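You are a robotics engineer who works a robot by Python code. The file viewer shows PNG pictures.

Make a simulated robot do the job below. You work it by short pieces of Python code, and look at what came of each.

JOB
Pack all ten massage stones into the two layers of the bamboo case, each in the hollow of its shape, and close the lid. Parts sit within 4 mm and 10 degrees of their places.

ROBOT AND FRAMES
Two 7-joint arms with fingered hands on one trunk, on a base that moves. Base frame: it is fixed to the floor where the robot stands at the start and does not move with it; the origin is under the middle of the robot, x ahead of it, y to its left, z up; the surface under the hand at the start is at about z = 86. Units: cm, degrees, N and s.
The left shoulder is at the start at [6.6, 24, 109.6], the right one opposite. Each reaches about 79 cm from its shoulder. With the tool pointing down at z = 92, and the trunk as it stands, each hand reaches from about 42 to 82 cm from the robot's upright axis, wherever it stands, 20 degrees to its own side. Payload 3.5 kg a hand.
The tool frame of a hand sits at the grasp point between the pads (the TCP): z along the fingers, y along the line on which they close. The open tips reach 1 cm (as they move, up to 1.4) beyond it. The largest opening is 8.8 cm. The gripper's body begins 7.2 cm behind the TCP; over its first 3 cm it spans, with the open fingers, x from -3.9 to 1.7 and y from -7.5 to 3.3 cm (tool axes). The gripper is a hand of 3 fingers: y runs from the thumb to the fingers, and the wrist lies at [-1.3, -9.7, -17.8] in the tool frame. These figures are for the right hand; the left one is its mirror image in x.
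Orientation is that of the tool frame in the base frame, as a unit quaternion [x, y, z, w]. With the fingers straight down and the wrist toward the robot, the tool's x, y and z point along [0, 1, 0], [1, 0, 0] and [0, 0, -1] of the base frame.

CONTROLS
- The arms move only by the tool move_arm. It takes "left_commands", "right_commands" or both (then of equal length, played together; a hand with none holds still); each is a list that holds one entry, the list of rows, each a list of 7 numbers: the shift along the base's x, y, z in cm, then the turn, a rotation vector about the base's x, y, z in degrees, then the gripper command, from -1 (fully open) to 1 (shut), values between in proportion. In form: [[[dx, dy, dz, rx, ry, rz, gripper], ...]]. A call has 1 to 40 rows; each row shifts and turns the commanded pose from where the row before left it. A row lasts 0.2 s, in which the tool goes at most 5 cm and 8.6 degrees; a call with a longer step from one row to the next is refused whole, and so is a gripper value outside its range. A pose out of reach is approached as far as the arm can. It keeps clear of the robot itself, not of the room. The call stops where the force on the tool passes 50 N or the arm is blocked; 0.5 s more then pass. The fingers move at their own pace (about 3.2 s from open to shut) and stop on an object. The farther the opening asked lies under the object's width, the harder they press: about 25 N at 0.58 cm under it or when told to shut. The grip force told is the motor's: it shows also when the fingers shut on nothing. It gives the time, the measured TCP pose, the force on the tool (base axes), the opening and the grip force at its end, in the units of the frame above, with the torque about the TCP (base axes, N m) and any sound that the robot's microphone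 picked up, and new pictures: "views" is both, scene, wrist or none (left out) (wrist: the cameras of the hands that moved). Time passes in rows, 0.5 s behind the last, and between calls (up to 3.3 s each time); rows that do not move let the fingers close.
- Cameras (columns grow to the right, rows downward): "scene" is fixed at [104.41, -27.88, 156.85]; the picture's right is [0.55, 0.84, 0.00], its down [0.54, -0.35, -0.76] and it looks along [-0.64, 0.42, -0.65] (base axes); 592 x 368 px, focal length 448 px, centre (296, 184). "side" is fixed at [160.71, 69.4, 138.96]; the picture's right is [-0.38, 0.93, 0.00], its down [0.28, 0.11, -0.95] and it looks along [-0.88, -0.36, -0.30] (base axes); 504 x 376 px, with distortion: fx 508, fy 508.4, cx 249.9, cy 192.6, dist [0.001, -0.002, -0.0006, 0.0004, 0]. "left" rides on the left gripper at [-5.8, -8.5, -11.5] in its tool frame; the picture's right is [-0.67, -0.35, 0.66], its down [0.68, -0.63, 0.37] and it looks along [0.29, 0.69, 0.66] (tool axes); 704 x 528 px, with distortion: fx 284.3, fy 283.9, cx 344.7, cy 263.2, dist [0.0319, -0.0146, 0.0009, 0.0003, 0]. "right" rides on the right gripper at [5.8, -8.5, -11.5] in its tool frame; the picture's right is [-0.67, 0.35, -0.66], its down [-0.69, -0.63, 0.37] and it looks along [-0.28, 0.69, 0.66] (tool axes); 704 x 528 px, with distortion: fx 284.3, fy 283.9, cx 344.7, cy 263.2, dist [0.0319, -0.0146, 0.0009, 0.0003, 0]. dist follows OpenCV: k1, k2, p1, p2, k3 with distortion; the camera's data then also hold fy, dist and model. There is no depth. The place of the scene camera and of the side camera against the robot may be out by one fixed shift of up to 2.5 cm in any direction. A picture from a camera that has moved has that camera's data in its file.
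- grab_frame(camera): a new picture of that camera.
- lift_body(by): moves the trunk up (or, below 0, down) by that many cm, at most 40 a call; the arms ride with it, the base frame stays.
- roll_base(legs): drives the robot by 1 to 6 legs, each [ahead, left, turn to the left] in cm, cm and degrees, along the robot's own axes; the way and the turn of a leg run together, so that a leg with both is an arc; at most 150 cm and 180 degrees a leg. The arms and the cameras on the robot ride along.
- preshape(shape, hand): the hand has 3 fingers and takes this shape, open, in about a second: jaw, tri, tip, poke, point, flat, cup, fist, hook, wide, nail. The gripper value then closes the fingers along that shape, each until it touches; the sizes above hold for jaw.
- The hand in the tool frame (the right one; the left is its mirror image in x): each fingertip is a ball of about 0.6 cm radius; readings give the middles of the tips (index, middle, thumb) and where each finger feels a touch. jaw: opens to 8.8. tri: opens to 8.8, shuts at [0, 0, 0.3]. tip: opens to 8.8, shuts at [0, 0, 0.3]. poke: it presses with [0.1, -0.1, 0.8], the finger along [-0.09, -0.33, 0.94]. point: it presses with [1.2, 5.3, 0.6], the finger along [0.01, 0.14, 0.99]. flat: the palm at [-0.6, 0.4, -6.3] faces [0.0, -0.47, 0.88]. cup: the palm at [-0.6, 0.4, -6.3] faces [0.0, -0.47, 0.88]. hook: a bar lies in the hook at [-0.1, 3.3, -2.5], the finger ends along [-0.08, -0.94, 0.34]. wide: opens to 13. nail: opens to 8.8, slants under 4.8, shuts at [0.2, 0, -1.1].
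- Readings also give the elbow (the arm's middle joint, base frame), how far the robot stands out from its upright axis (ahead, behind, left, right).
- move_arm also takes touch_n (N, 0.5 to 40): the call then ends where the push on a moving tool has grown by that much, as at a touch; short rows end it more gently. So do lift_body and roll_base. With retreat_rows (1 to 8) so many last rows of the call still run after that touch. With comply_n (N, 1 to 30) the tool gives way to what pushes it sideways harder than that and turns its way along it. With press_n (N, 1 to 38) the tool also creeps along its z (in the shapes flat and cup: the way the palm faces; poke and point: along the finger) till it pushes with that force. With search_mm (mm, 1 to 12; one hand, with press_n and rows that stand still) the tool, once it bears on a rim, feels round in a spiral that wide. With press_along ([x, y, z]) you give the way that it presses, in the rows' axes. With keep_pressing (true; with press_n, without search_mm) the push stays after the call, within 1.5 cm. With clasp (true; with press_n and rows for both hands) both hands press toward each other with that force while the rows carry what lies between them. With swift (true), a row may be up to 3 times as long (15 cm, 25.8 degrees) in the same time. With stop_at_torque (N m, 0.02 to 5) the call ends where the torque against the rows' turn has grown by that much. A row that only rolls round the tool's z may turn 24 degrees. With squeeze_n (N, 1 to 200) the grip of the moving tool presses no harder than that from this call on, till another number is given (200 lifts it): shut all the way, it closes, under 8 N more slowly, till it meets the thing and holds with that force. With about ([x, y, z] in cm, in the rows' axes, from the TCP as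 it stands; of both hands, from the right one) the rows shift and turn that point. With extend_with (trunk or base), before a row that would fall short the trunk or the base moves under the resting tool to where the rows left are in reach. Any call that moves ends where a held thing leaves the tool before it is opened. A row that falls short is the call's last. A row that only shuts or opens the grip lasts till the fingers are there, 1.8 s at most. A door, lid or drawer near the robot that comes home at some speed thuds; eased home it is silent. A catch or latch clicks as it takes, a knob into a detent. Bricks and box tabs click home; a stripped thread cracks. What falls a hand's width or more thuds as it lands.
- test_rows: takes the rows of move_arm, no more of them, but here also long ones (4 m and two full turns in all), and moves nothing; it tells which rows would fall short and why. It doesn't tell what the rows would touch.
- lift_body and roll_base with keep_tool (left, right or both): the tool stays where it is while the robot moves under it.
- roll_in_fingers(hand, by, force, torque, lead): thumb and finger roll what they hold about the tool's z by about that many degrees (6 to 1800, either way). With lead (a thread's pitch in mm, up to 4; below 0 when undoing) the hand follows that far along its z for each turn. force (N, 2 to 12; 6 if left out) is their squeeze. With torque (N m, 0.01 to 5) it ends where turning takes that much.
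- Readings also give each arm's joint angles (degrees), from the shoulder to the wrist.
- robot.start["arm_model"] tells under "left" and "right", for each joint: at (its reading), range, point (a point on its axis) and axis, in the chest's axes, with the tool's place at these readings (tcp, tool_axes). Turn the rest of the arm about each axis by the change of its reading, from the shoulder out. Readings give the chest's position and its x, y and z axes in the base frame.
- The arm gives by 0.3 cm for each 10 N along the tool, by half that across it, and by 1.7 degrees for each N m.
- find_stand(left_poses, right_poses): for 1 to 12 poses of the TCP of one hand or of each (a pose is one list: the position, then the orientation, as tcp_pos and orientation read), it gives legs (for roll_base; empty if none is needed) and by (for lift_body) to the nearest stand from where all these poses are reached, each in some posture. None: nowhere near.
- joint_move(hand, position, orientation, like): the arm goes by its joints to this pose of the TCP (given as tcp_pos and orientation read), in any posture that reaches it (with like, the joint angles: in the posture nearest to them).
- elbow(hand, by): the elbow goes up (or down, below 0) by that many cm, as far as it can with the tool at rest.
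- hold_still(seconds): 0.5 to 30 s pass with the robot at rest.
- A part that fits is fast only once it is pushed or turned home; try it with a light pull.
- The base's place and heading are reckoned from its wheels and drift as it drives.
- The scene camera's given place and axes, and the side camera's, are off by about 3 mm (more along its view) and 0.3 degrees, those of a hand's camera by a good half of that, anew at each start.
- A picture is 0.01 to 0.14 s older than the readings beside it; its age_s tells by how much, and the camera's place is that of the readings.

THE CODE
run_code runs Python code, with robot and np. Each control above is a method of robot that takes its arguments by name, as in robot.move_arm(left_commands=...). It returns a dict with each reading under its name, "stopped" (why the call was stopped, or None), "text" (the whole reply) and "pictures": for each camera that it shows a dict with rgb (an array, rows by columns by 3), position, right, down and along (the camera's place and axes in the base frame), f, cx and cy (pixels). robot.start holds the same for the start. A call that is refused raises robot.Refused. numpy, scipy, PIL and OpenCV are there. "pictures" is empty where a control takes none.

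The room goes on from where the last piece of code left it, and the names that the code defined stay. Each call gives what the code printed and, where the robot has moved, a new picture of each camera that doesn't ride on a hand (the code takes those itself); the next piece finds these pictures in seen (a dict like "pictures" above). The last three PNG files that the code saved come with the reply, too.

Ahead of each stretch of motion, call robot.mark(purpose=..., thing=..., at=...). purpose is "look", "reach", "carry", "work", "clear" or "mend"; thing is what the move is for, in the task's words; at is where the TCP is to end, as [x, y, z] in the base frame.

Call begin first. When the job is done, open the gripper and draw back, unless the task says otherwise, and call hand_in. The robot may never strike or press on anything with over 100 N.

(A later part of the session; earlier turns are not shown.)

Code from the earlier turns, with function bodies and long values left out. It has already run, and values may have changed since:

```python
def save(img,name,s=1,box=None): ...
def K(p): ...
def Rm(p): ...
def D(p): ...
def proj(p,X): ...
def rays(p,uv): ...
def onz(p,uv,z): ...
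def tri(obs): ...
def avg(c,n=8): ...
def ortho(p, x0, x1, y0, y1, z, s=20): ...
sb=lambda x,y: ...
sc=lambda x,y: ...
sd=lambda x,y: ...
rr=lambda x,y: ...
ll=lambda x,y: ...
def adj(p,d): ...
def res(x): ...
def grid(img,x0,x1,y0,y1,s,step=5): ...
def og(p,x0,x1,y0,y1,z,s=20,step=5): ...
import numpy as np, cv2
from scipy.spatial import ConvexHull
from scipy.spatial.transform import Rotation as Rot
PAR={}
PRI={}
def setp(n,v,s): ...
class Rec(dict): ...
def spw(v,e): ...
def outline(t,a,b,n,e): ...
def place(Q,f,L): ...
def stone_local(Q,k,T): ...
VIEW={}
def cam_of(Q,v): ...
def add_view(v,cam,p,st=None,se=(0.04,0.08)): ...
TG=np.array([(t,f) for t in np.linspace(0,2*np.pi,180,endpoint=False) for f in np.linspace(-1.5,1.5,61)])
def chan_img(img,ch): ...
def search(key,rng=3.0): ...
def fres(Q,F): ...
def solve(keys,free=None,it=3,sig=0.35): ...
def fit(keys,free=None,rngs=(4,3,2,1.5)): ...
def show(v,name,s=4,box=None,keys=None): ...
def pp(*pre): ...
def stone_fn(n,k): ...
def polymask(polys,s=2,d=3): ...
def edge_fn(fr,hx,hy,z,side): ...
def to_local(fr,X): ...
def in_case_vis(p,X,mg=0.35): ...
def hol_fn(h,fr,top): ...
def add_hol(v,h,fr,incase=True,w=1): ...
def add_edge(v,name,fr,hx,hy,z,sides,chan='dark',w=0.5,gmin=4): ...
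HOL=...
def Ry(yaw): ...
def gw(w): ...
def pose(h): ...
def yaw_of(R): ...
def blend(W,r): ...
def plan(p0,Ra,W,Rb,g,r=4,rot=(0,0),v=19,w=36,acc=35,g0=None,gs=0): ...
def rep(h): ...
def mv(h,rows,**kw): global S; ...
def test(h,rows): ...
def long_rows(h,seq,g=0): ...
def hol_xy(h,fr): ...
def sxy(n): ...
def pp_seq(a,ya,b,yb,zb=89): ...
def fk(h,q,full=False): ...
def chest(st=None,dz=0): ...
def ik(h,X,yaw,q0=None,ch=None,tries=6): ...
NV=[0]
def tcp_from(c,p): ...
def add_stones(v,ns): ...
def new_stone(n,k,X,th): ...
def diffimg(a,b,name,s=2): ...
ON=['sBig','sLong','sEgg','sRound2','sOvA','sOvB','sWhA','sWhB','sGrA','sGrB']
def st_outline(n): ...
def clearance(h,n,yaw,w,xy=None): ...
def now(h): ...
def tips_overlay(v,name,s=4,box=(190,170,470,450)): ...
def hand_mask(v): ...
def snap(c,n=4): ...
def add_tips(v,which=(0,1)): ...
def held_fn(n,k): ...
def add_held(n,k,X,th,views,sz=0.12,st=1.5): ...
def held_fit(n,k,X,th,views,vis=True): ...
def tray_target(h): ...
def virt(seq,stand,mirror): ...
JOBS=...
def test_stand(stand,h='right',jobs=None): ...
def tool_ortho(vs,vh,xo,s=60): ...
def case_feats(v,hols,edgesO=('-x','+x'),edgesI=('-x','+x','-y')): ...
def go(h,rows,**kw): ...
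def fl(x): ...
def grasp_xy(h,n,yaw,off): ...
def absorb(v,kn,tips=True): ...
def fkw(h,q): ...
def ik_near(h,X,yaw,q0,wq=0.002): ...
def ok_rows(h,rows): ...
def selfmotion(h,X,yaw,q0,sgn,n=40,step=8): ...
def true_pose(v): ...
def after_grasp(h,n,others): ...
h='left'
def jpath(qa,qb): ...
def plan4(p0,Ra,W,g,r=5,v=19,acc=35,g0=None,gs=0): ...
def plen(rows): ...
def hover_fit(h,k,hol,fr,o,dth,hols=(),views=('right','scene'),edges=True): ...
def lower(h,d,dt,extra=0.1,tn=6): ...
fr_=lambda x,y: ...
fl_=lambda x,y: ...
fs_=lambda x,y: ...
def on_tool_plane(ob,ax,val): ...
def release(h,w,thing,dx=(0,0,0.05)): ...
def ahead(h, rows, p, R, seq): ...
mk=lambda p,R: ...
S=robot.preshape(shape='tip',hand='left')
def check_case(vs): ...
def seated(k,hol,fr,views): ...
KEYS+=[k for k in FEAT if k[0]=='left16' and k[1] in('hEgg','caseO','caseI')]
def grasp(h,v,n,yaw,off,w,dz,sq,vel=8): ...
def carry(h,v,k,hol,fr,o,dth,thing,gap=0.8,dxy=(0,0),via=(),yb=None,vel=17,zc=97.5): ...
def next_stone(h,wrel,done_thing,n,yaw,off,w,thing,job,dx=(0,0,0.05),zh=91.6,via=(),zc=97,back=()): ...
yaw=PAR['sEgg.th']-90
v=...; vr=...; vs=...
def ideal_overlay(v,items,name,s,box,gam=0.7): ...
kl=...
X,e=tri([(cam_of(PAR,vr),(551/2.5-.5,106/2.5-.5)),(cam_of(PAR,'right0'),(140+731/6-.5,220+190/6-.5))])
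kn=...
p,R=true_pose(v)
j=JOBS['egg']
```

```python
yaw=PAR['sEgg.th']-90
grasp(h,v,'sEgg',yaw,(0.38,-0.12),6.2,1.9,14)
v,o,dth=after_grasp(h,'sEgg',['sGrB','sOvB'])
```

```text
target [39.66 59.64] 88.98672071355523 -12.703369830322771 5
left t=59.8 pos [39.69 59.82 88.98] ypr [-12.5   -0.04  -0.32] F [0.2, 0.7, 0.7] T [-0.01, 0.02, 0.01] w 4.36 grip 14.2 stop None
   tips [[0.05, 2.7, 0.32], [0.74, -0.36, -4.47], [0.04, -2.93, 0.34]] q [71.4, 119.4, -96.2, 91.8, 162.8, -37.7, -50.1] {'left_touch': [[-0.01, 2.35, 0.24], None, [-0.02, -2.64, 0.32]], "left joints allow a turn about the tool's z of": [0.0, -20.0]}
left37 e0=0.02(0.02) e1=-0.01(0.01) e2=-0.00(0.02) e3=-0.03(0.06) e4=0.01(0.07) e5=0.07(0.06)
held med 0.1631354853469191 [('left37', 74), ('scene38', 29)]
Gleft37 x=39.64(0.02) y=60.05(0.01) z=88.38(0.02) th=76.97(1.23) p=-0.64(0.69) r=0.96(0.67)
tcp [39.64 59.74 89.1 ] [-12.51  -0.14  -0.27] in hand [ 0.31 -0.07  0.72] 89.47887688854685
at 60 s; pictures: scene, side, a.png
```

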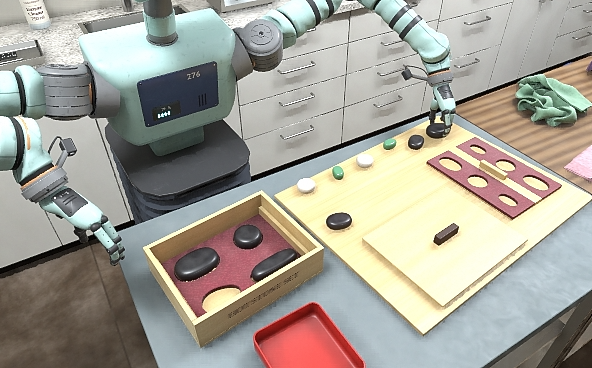

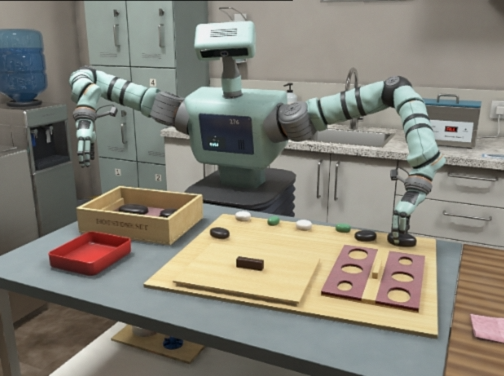

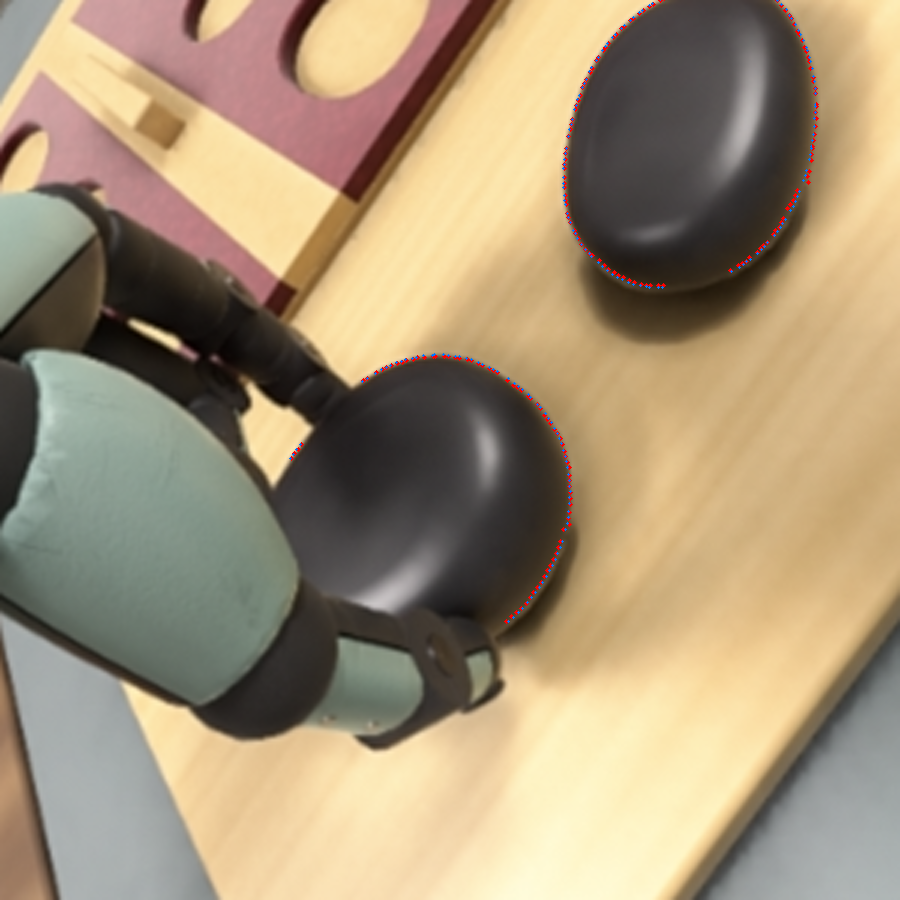

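```python
carry(h,v,'egg','hEgg','case',o,dth,'egg-shaped massage stone',gap=0.9,dxy=(-0.3,0),vel=19)
v,d,dt=hover_fit(h,'egg','hEgg','case',o,dth,[])
```

```text
left t=65.8 pos [ 55.93 -13.53  90.44] ypr [ 4.21 -0.16 -0.01] F [-0.4, -0.1, -1.3] T [0.01, 0.02, -0.04] w 4.32 grip 13.7 stop None
   tips [[0.05, 2.7, 0.32], [0.65, -0.18, -4.92], [0.04, -2.93, 0.34]] q [99.3, 8.7, -71.9, 69.7, 80.8, -105.0, 118.9] {'left_touch': [[-0.02, 2.47, 0.36], None, [-0.02, -2.59, 0.27]], "left joints allow a turn about the tool's z of": [110.0, -30.0]}
med 0.18 left39 e0=-0.02(0.01) e1=-0.05(0.01) e2=-0.03(0.01) e3=0.02(0.08) e4=0.04(0.08) e5=-0.04(0.04)
med 0.12 right40 e0=0.09(0.01) e1=0.04(0.01) e2=0.12(0.03) e3=0.07(0.06) e4=-0.14(0.07) e5=0.05(0.04)
held med 0.1767876556044751 [('left39', 66), ('right40', 66), ('scene41', 38)]
Hleft39 x=55.70(0.01) y=-13.35(0.01) z=89.93(0.02) th=94.96(0.53) p=-0.16(0.48) r=2.48(0.48)
tcp [ 55.85 -13.66  90.62] [ 4.07 -0.13  0.1 ] pred [ 55.77 -13.36  89.9 ] seen [ 55.7  -13.35  89.93] target [ 55.98 -12.99  88.23] delta [ 0.28  0.36 -1.7 ] dth -0.84 (pred 0.57)
at 66 s; pictures: scene, side, a.png, b.png, c.png
```

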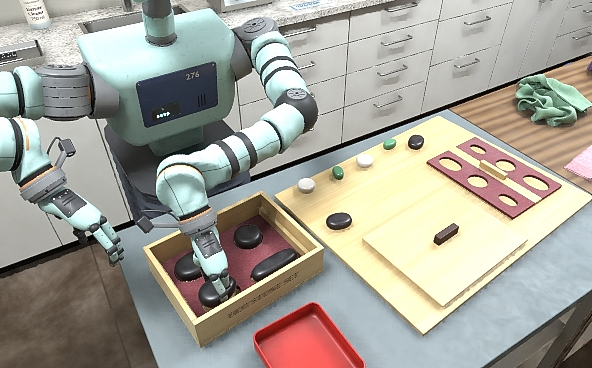

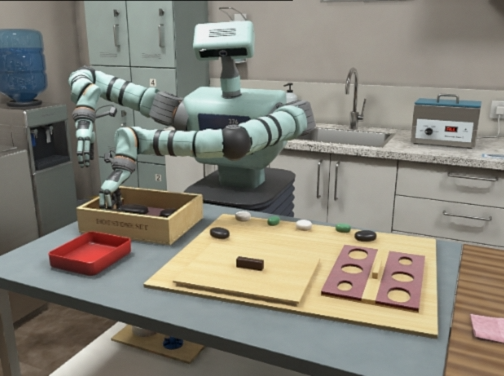

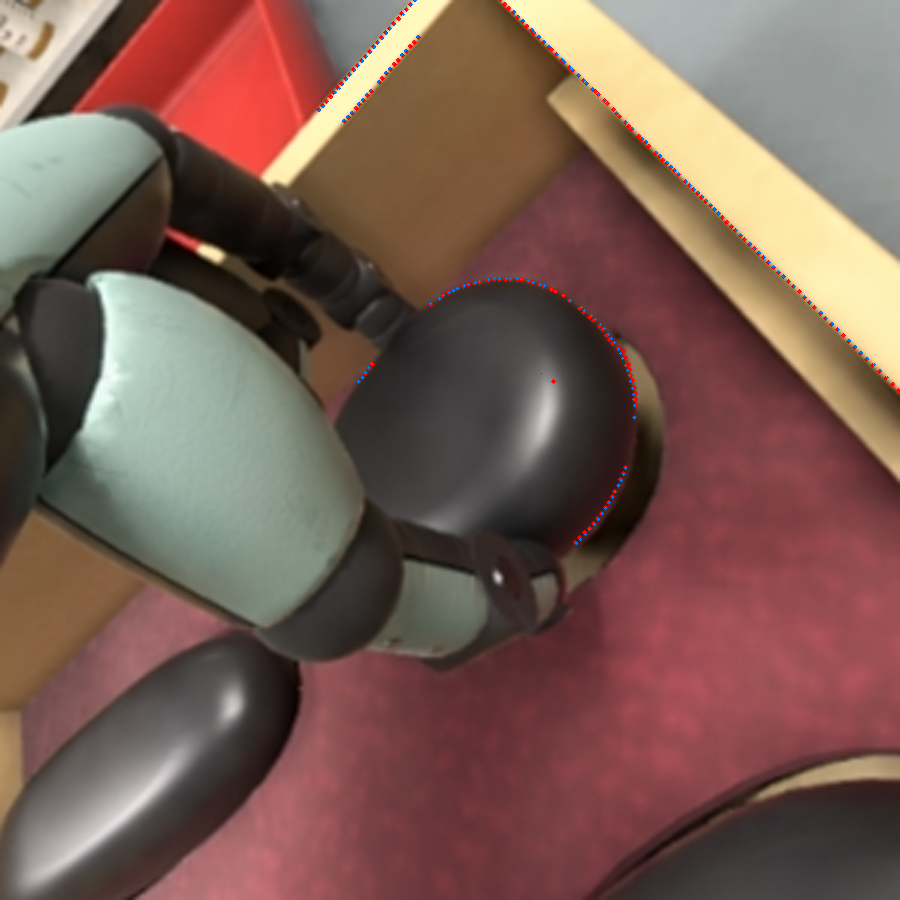

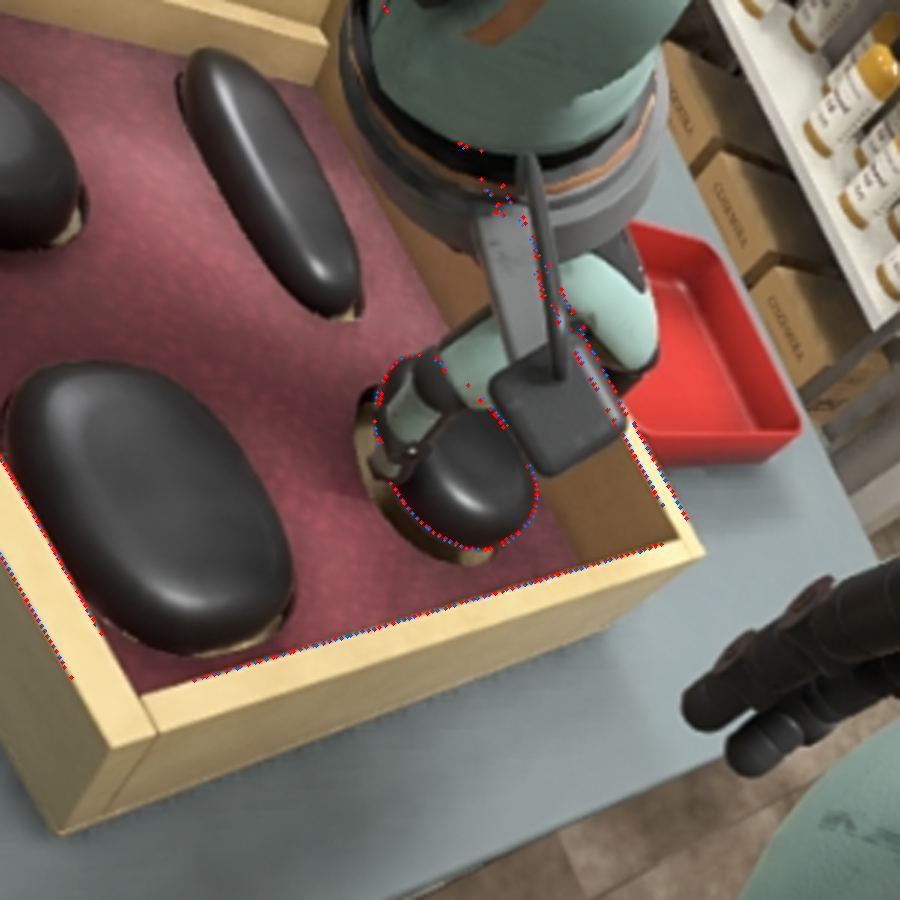

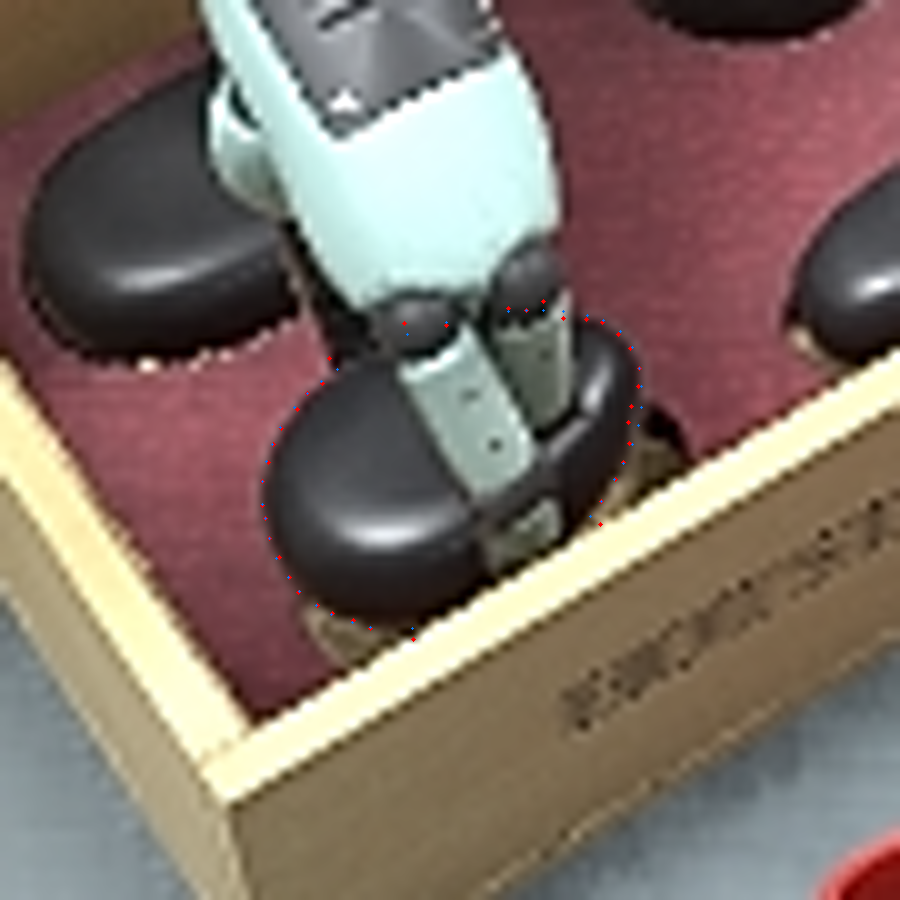

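```python
dth=PAR['H'+v+'.th']-yaw_of(true_pose(v)[1])[0]
lower(h,d+[0.02,-0.04,0],-0.5)
v,d,dt=hover_fit(h,'egg','hEgg','case',o,dth,[])
vr,vs='right%d'%(NV[0]-1),'scene%d'%NV[0]
seated('long','hLong','case',[v,'left39',vr,vs])
ideal_overlay(v,[('hLong','case'),('hEgg','case'),('hBig','case')],'d.png',4,(200,220,560,528))
```

```text
left t=67.7 pos [ 56.03 -13.11  88.76] ypr [ 4.21 -0.01  0.16] F [0.1, -1.7, -1.3] T [0.0, -0.04, 0.01] w 4.35 grip 13.5 stop None
   tips [[0.05, 2.7, 0.32], [0.65, -0.18, -4.92], [0.04, -2.93, 0.34]] q [97.5, 9.0, -72.8, 69.9, 78.7, -103.3, 118.4] {'left_touch': [[-0.03, 2.48, 0.31], None, [-0.01, -2.63, 0.3]], "left joints allow a turn about the tool's z of": [110.0, -30.0]}
med 0.23 left42 e0=-0.01(0.04) e1=-0.00(0.04) e2=-0.05(0.02) e3=0.00(0.08) e4=0.05(0.08) e5=0.00(0.08)
med 0.14 right43 e0=0.08(0.01) e1=0.04(0.01) e2=0.12(0.03) e3=0.05(0.06) e4=-0.14(0.06) e5=0.06(0.04)
held med 0.3078100032471607 [('left42', 67), ('right43', 52), ('scene44', 28)]
Hleft42 x=55.87(0.01) y=-12.85(0.01) z=88.28(0.02) th=93.70(0.57) p=0.61(0.54) r=-2.09(0.64)
tcp [ 56.08 -13.08  88.99] [ 4.05 -0.01  0.33] pred [ 56.   -12.77  88.27] seen [ 55.87 -12.85  88.28] target [ 55.98 -12.99  88.23] delta [ 0.11 -0.14 -0.05] dth 0.42 (pred -0.82)
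hLong off [-0.09 -0.02  0.13] yaw -1.4 p -3.1 r -0.1 sd [0.01 0.03 0.01 0.29 1.14]
at 68 s; pictures: scene, side, b.png, c.png, d.png
```

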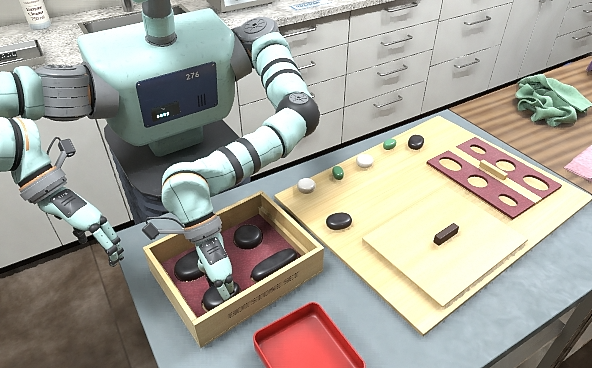

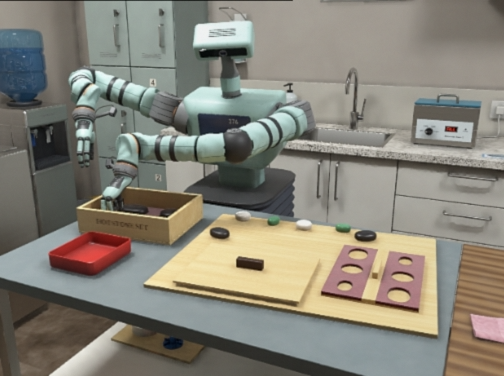

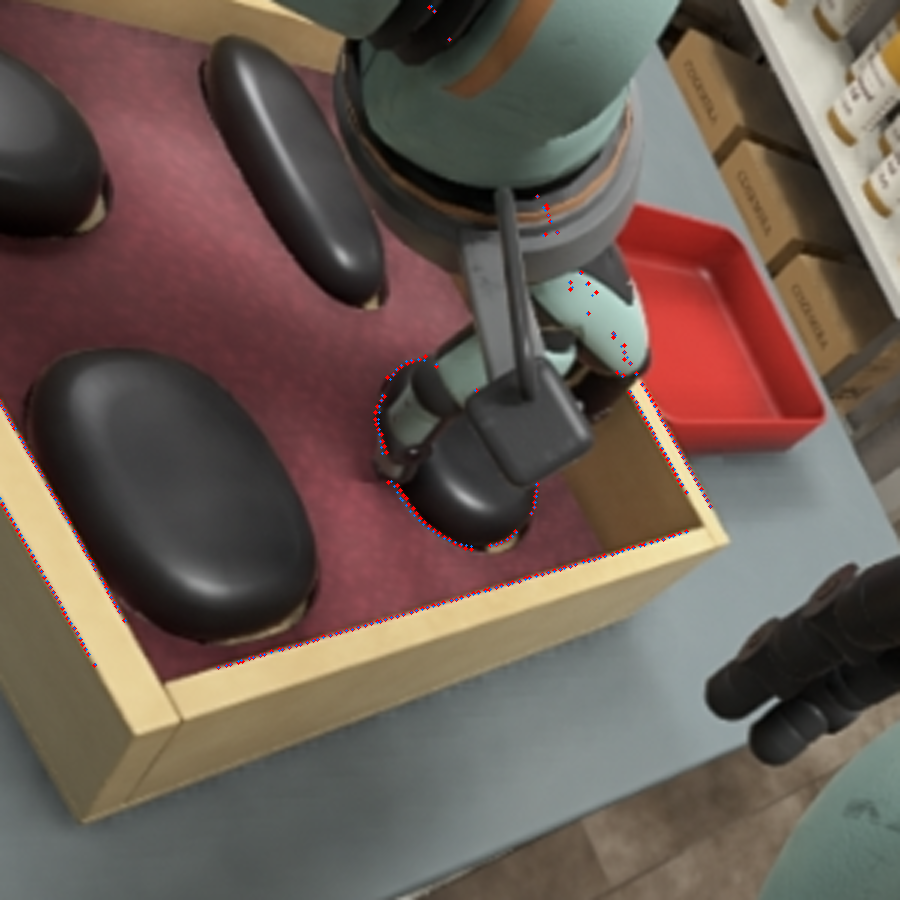

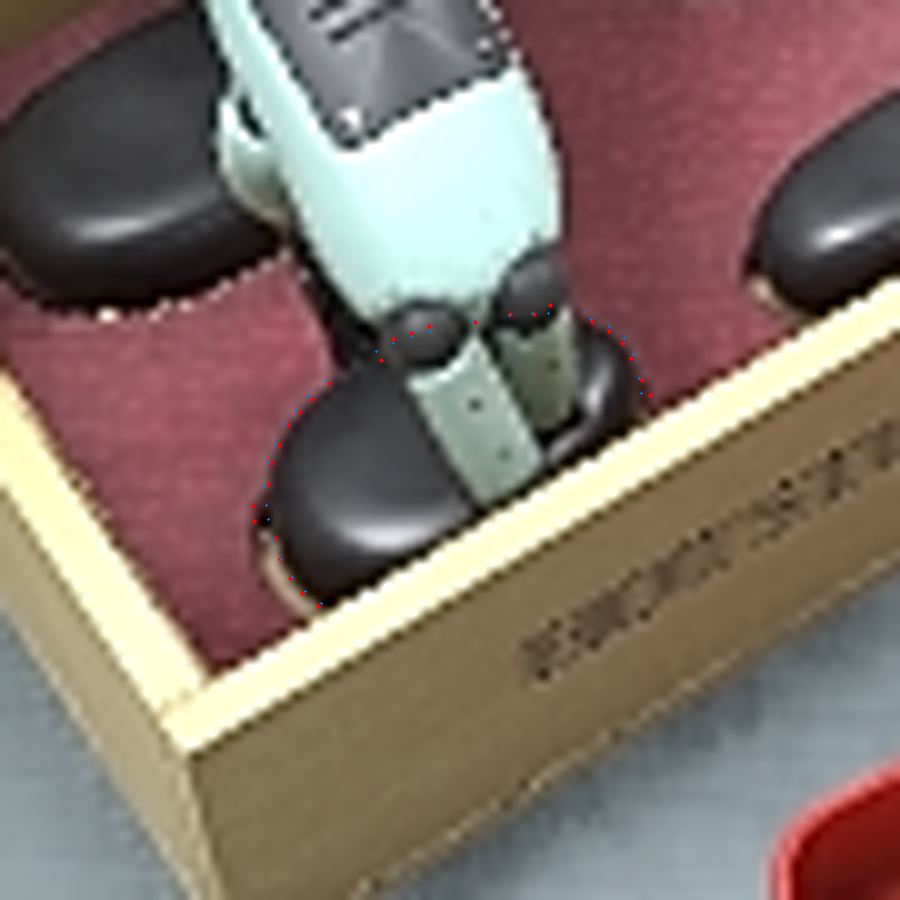

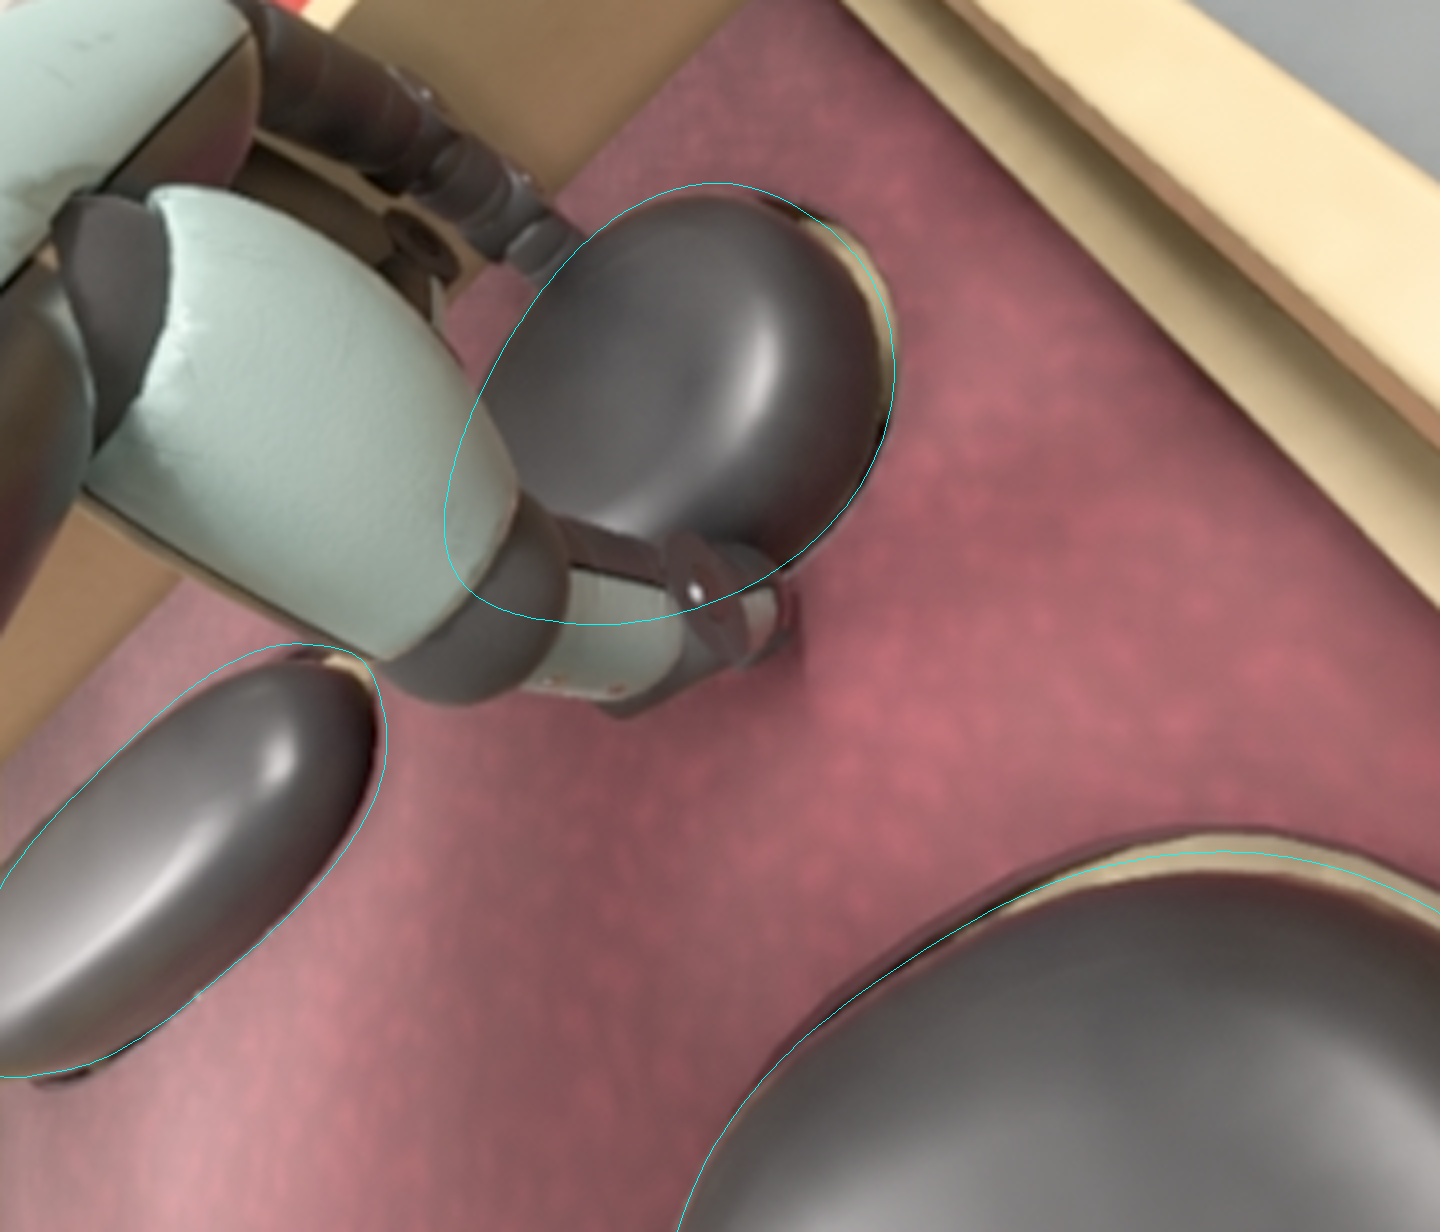

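```python
go(h,[[0.03,-0.13,-0.08,0,0,0,1]])
def release(h,w,thing,dx=None):
    p,R=now(h); robot.mark(purpose='clear',thing=thing,at=fl(p)); mv(h,[[0,0,0,0,0,0,gw(w)]])
release(h,5.6,'egg-shaped massage stone'); ON.remove('sEgg')
yb=PAR['case.th']; pt=place(PAR,'case',np.array([[PAR['hLong.x'],PAR['hLong.y']+2.8,0]]))[0,:2]
ti=np.array(S['left_fingertips'][0]); tp=pt-Ry(yb).apply(ti)[:2]
robot.mark(purpose='reach',thing='long massage stone',at=fl([*tp,90.8]))
p,R=now(h)
go(h,plan4(p,R,[(p[0]-.05,p[1],92.2,yb),(*tp,92.2,yb),(*tp,91.3,yb)],gw(5.6),r=[(1.4,2),(2,0.8)],v=12))
v=snap(h); vr=snap('right'); vs=snap('scene')
check_case(vs)
for q in (v,vr): fit(case_feats(q,[]),lambda n:n.startswith(q+'.'),(3,1.5))
seated('egg','hEgg','case',[v,vr,vs]); seated('long','hLong','case',[v,vr,vs])
ideal_overlay(v,[('hLong','case'),('hEgg','case'),('hRound','case')],'a.png',3,(230,60,704,460))
ideal_overlay(vr,[('hLong','case'),('hEgg','case')],'b.png',6,(130,20,320,240))
```

```text
left t=68.3 pos [ 56.03 -13.21  88.82] ypr [ 4.21 -0.01  0.16] F [0.1, -0.5, -0.5] T [-0.03, -0.01, -0.03] w 4.34 grip 14.4 stop None
   tips [[0.05, 2.7, 0.32], [0.71, -0.26, -4.99], [0.21, -3.01, 0.25]] q [97.5, 8.7, -72.8, 69.6, 78.7, -103.3, 118.4] {'left_touch': [[-0.04, 2.38, 0.38], None, [0.12, -2.56, 0.28]], "left joints allow a turn about the tool's z of": [110.0, -30.0]}
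left t=69.8 pos [ 56.02 -13.19  88.85] ypr [ 4.21 -0.01  0.16] F [-0.1, -0.5, -0.4] T [0.0, -0.03, 0.01] w 5.79 grip 0.0 stop None
   tips [[0.06, 3.43, 0.35], [0.65, -0.29, -3.98], [0.0, -3.47, 0.28]] q [97.5, 8.7, -72.8, 69.6, 78.7, -103.3, 118.3] {'left_mean force': [-0.03, -0.19, -0.31], 'right_mean force': [0.07, -0.07, -0.15], "left joints allow a turn about the tool's z of": [110.0, -30.0]}
left t=72.2 pos [51.52  1.11 91.17] ypr [ 4.21 -0.01  0.16] F [0.2, 0.7, -0.1] T [0.02, -0.01, 0.0] w 5.8 grip 0.0 stop None
   tips [[0.06, 3.43, 0.35], [0.65, -0.29, -3.98], [0.0, -3.47, 0.28]] q [91.8, 37.5, -71.9, 109.0, 86.8, -113.3, 130.7] {"left joints allow a turn about the tool's z of": [160.0, -60.0]}
case shift {'case.x': np.float64(0.01), 'case.y': np.float64(0.02), 'case.th': np.float64(-0.03)}
hEgg off [-0.12  0.16  0.  ] yaw -1.5 p 0.8 r -0.2 sd [0.01 0.01 0.01 0.38 0.74]
hLong off [-0.08  0.1   0.14] yaw -2.1 p -2.0 r 1.6 sd [0.01 0.02 0.01 0.32 1.96]
at 72 s; pictures: scene, side, a.png, b.png
```

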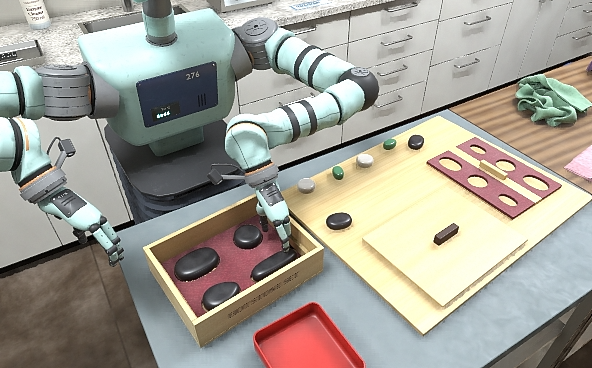

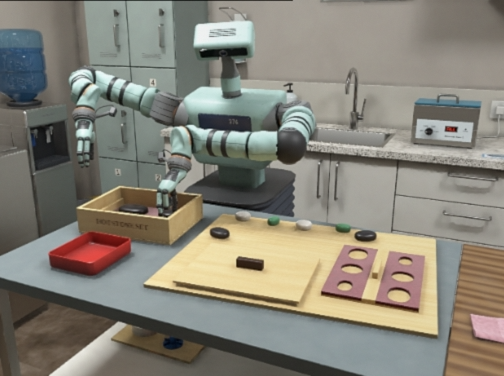

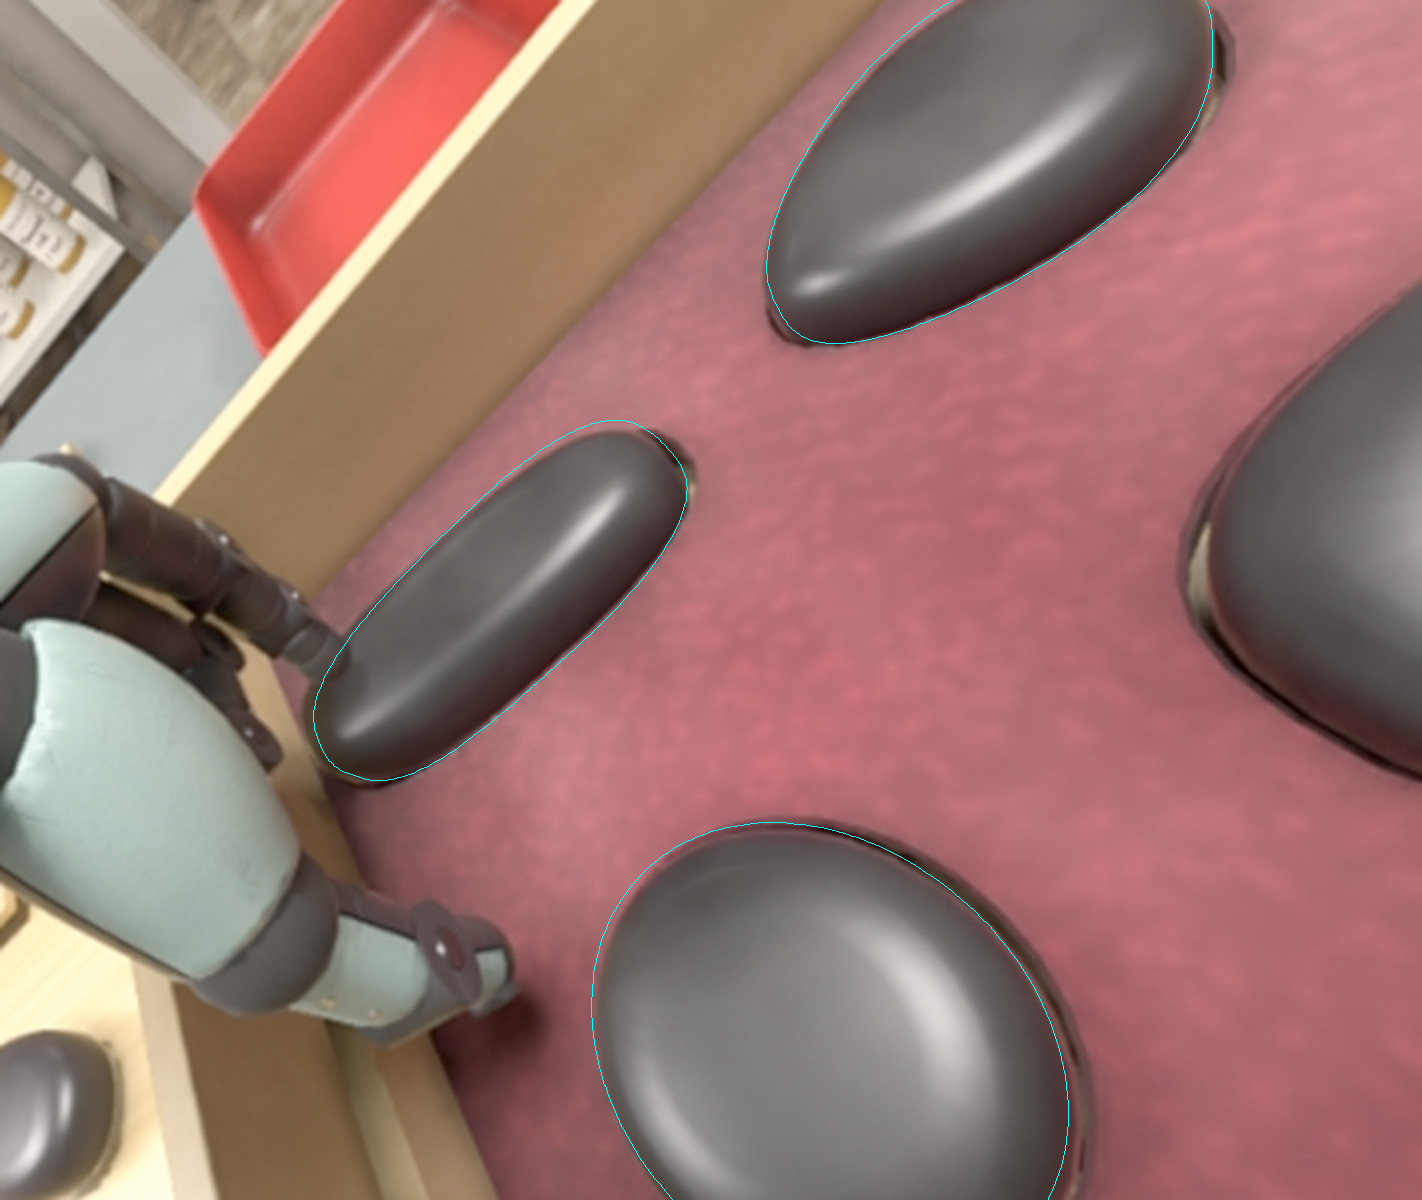

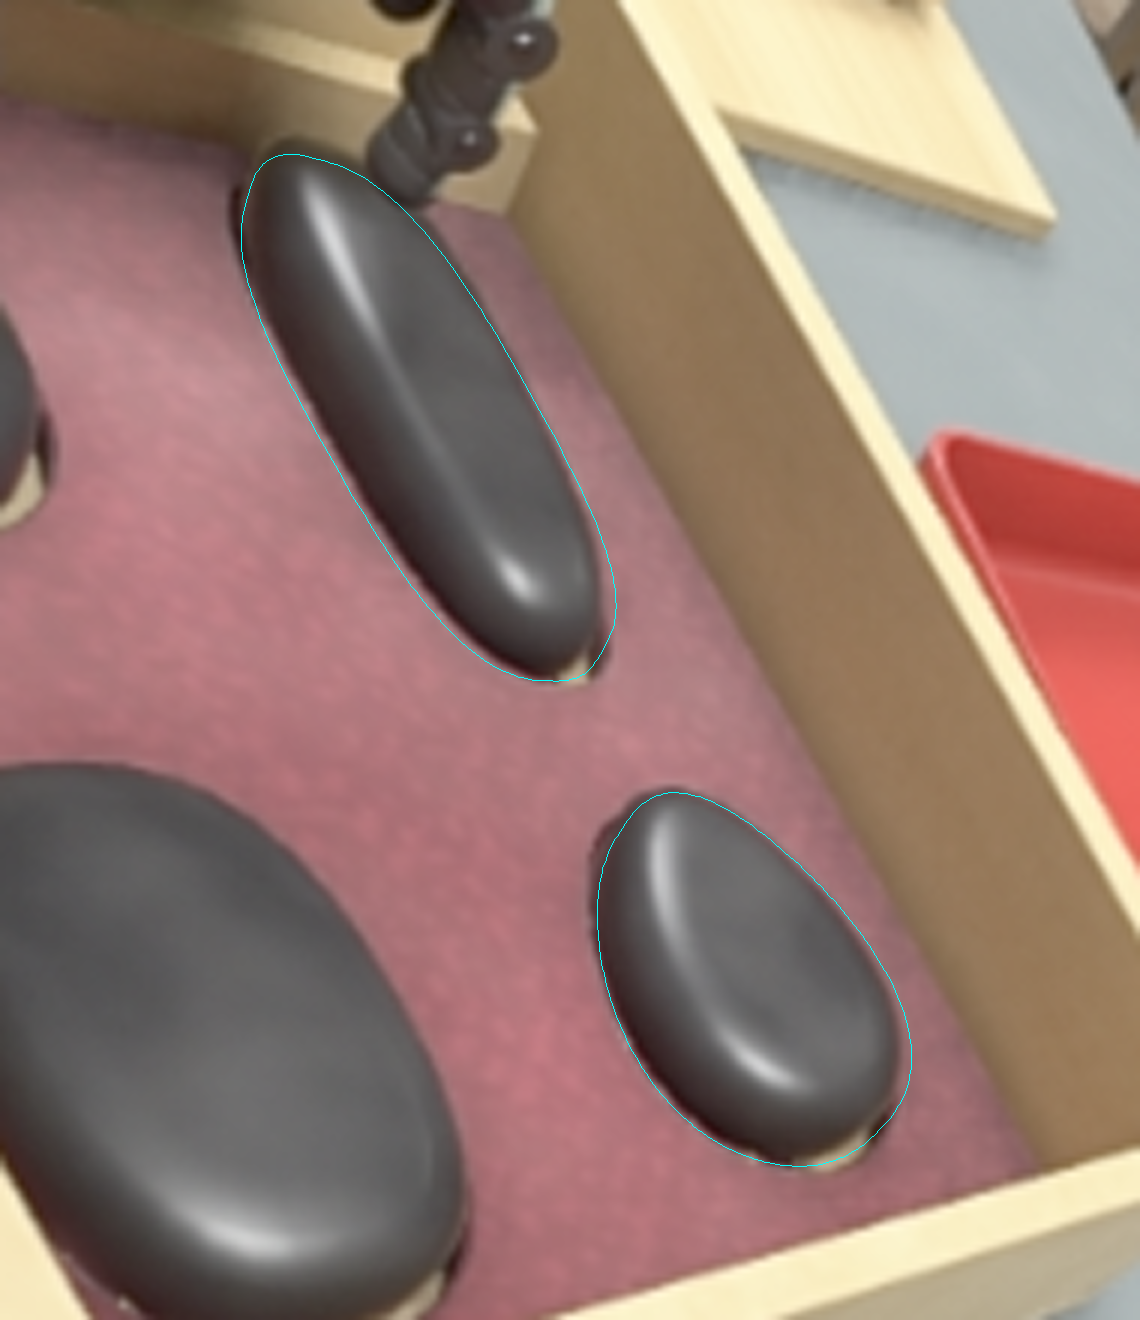

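```python
p,R=true_pose(v); print(p)
robot.mark(purpose='work',thing='long massage stone',at=fl([p[0]-.15,p[1]-.25,90.4]))
dz=p[2]-90.8
go(h,[[0,0,-dz*.6,0,0,0,gw(5.6)],[0,0,-dz*.4,0,0,0,gw(5.6)],[-.03,-.05,-.15,0,0,0,gw(5.6)],[-.06,-.1,-.15,0,0,0,gw(5.6)],[-.06,-.1,-.15,0,0,0,gw(5.6)]],touch_n=8)
v=snap(h); vr=snap('right'); vs=snap('scene')
for q in (v,vr): fit(case_feats(q,[]),lambda n:n.startswith(q+'.'),(3,1.5))
print(true_pose(v)[0]); seated('long','hLong','case',[v,vr,vs])
ideal_overlay(vr,[('hLong','case'),('hEgg','case')],'b.png',5,(130,20,320,240))
```

```text
[51.49  1.16 91.27]
left t=73.5 pos [51.43  1.11 90.26] ypr [ 4.3  -0.25  0.07] F [-0.1, 1.0, 3.0] T [0.0, -0.12, 0.04] w 5.78 grip 0.0 stop None
   tips [[0.06, 3.43, 0.35], [0.65, -0.29, -3.98], [0.0, -3.47, 0.28]] q [91.1, 36.9, -72.5, 108.8, 85.4, -113.0, 131.0] {'left_touch': [[-0.26, 3.89, 0.89], None, None], "left joints allow a turn about the tool's z of": [170.0, -60.0]}
[51.39  1.03 90.47]
hLong off [-0.07  0.12  0.01] yaw -2.0 p 0.2 r 2.9 sd [0.01 0.02 0.01 0.3  1.9 ]
at 74 s; pictures: scene, side, b.png
```

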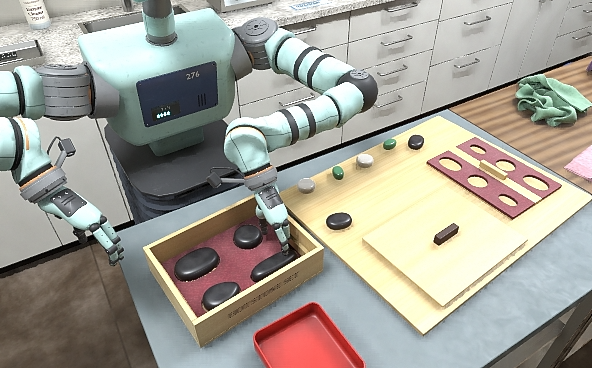

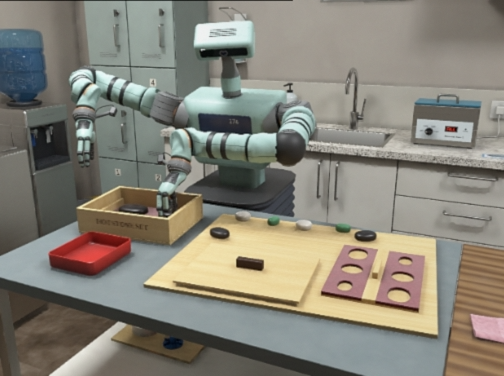

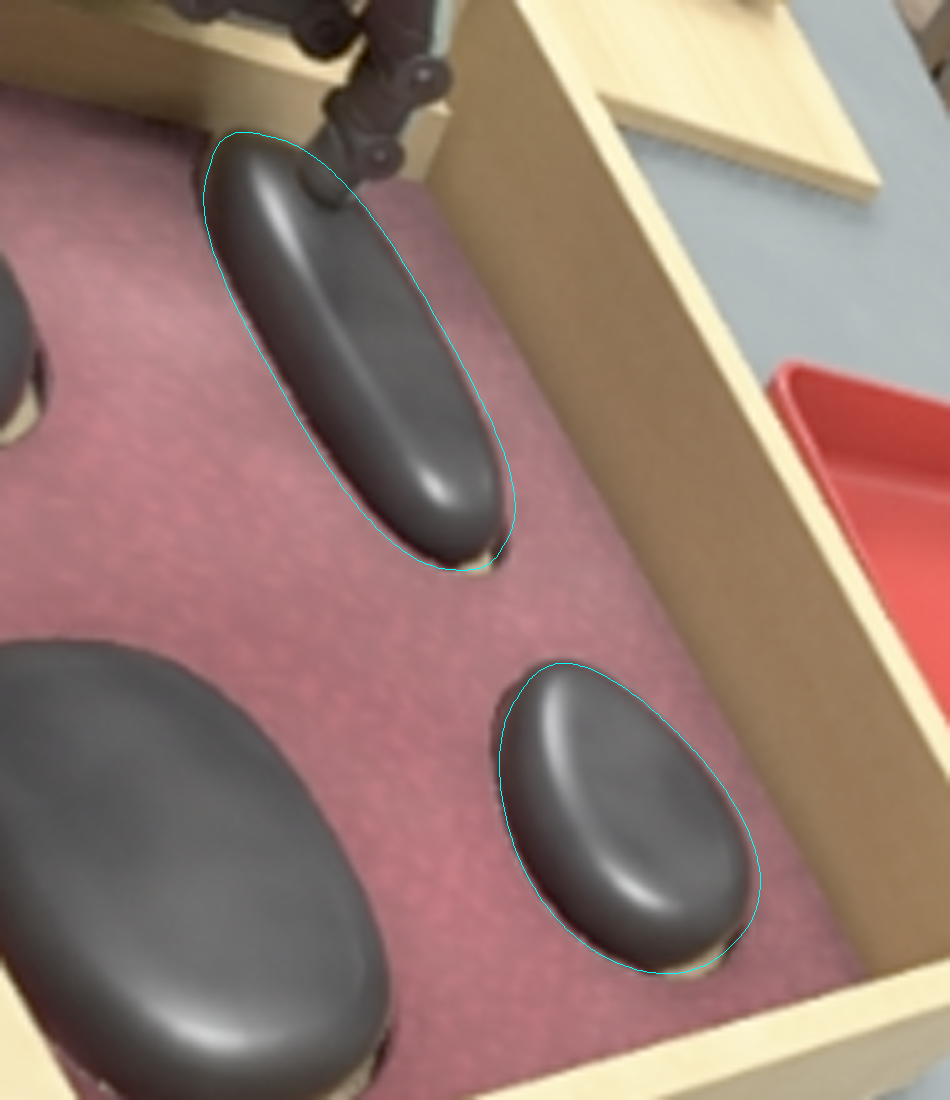

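```python
def place(Q,f,L):
    c,s=np.cos(np.radians(Q[f+'.th'])),np.sin(np.radians(Q[f+'.th'])); z=L[:,2]
    if f+'.sx' in PAR: z=z+L[:,0]*np.radians(Q[f+'.sx'])+L[:,1]*np.radians(Q[f+'.sy'])
    return np.c_[Q[f+'.x']+c*L[:,0]-s*L[:,1],Q[f+'.y']+s*L[:,0]+c*L[:,1],z]
PRI['hWh1.y']=(0,.02); PRI['hWh2.y']=(0,.02)
for hh in HOL:
    if PRI[hh+'.th'][1]>0: PRI[hh+'.th']=(90,.1)
zb=lambda Q:Q['tray0.foam']-Q['tray.dep']
kn=[]
for q,sides in (('scene0',['-x','-y']),('left22',['-x']),('right1',['-x'])): kn+=add_edge(q,'trayF','tray0','tray.hx','tray.hy',zb,sides)
kn+=add_edge('left22','tray','tray0','tray.hx','tray.hy','tray0.foam',['+x','-y'])+add_edge('left34','tray','tray0','tray.hx','tray.hy','tray0.foam',['-x','-y'])
for k in kn: search(k,2)
KEYS+=kn; solve(KEYS,None,it=2); pp('tray','tray0','case','board',*HOL)
save(VIEW['left22']['p']['rgb'],'a.png',12,(300,105,390,195)); save(VIEW['left34']['p']['rgb'],'b.png',14,(255,160,325,225)); save(VIEW['right1']['p']['rgb'],'c.png',14,(305,5,380,75))
```

```text
tray hx=9.36(0.01) hy=12.41(0.02) dep=0.64(0.01) clr=0.16(0.01)
tray0 x=59.51(0.04) y=57.14(0.04) th=91.59(0.07) foam=88.13(0.04)
case x=50.82(0.04) y=-7.50(0.03) th=4.12(0.04) top=93.15(0.04) ox=10.39(0.01) oy=13.37(0.01) ix=9.52(0.01) iy=12.51(0.01) foam=87.80(0.04) dep=0.91(0.02) clr=0.16(0.01) ledge=89.73(0.01) ly=11.72(0.01)
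board z=87.09(0.05)
hRound x=-4.76(0.01) y=5.84(0.02) th=90.00(0.00)
hBig x=-4.76(0.01) y=-5.86(0.01) th=90.00(0.09)
hLong x=4.76(0.01) y=5.86(0.02) th=90.00(0.08)
hEgg x=4.75(0.01) y=-5.85(0.02) th=89.99(0.09) e=0.21(0.01)
hOv1 x=-5.33(0.01) y=8.23(0.02) th=89.99(0.10)
hWh1 x=-5.34(0.01) y=0.01(0.01) th=90.00(0.00)
hGr1 x=-5.34(0.02) y=-8.19(0.02) th=90.00(0.10)
hGr2 x=5.27(0.03) y=8.19(0.03) th=90.00(0.10)
hWh2 x=5.31(0.03) y=0.01(0.02) th=90.00(0.00)
hOv2 x=5.27(0.02) y=-8.20(0.02) th=90.00(0.10)
at 74 s; pictures: a.png, b.png, c.png
```

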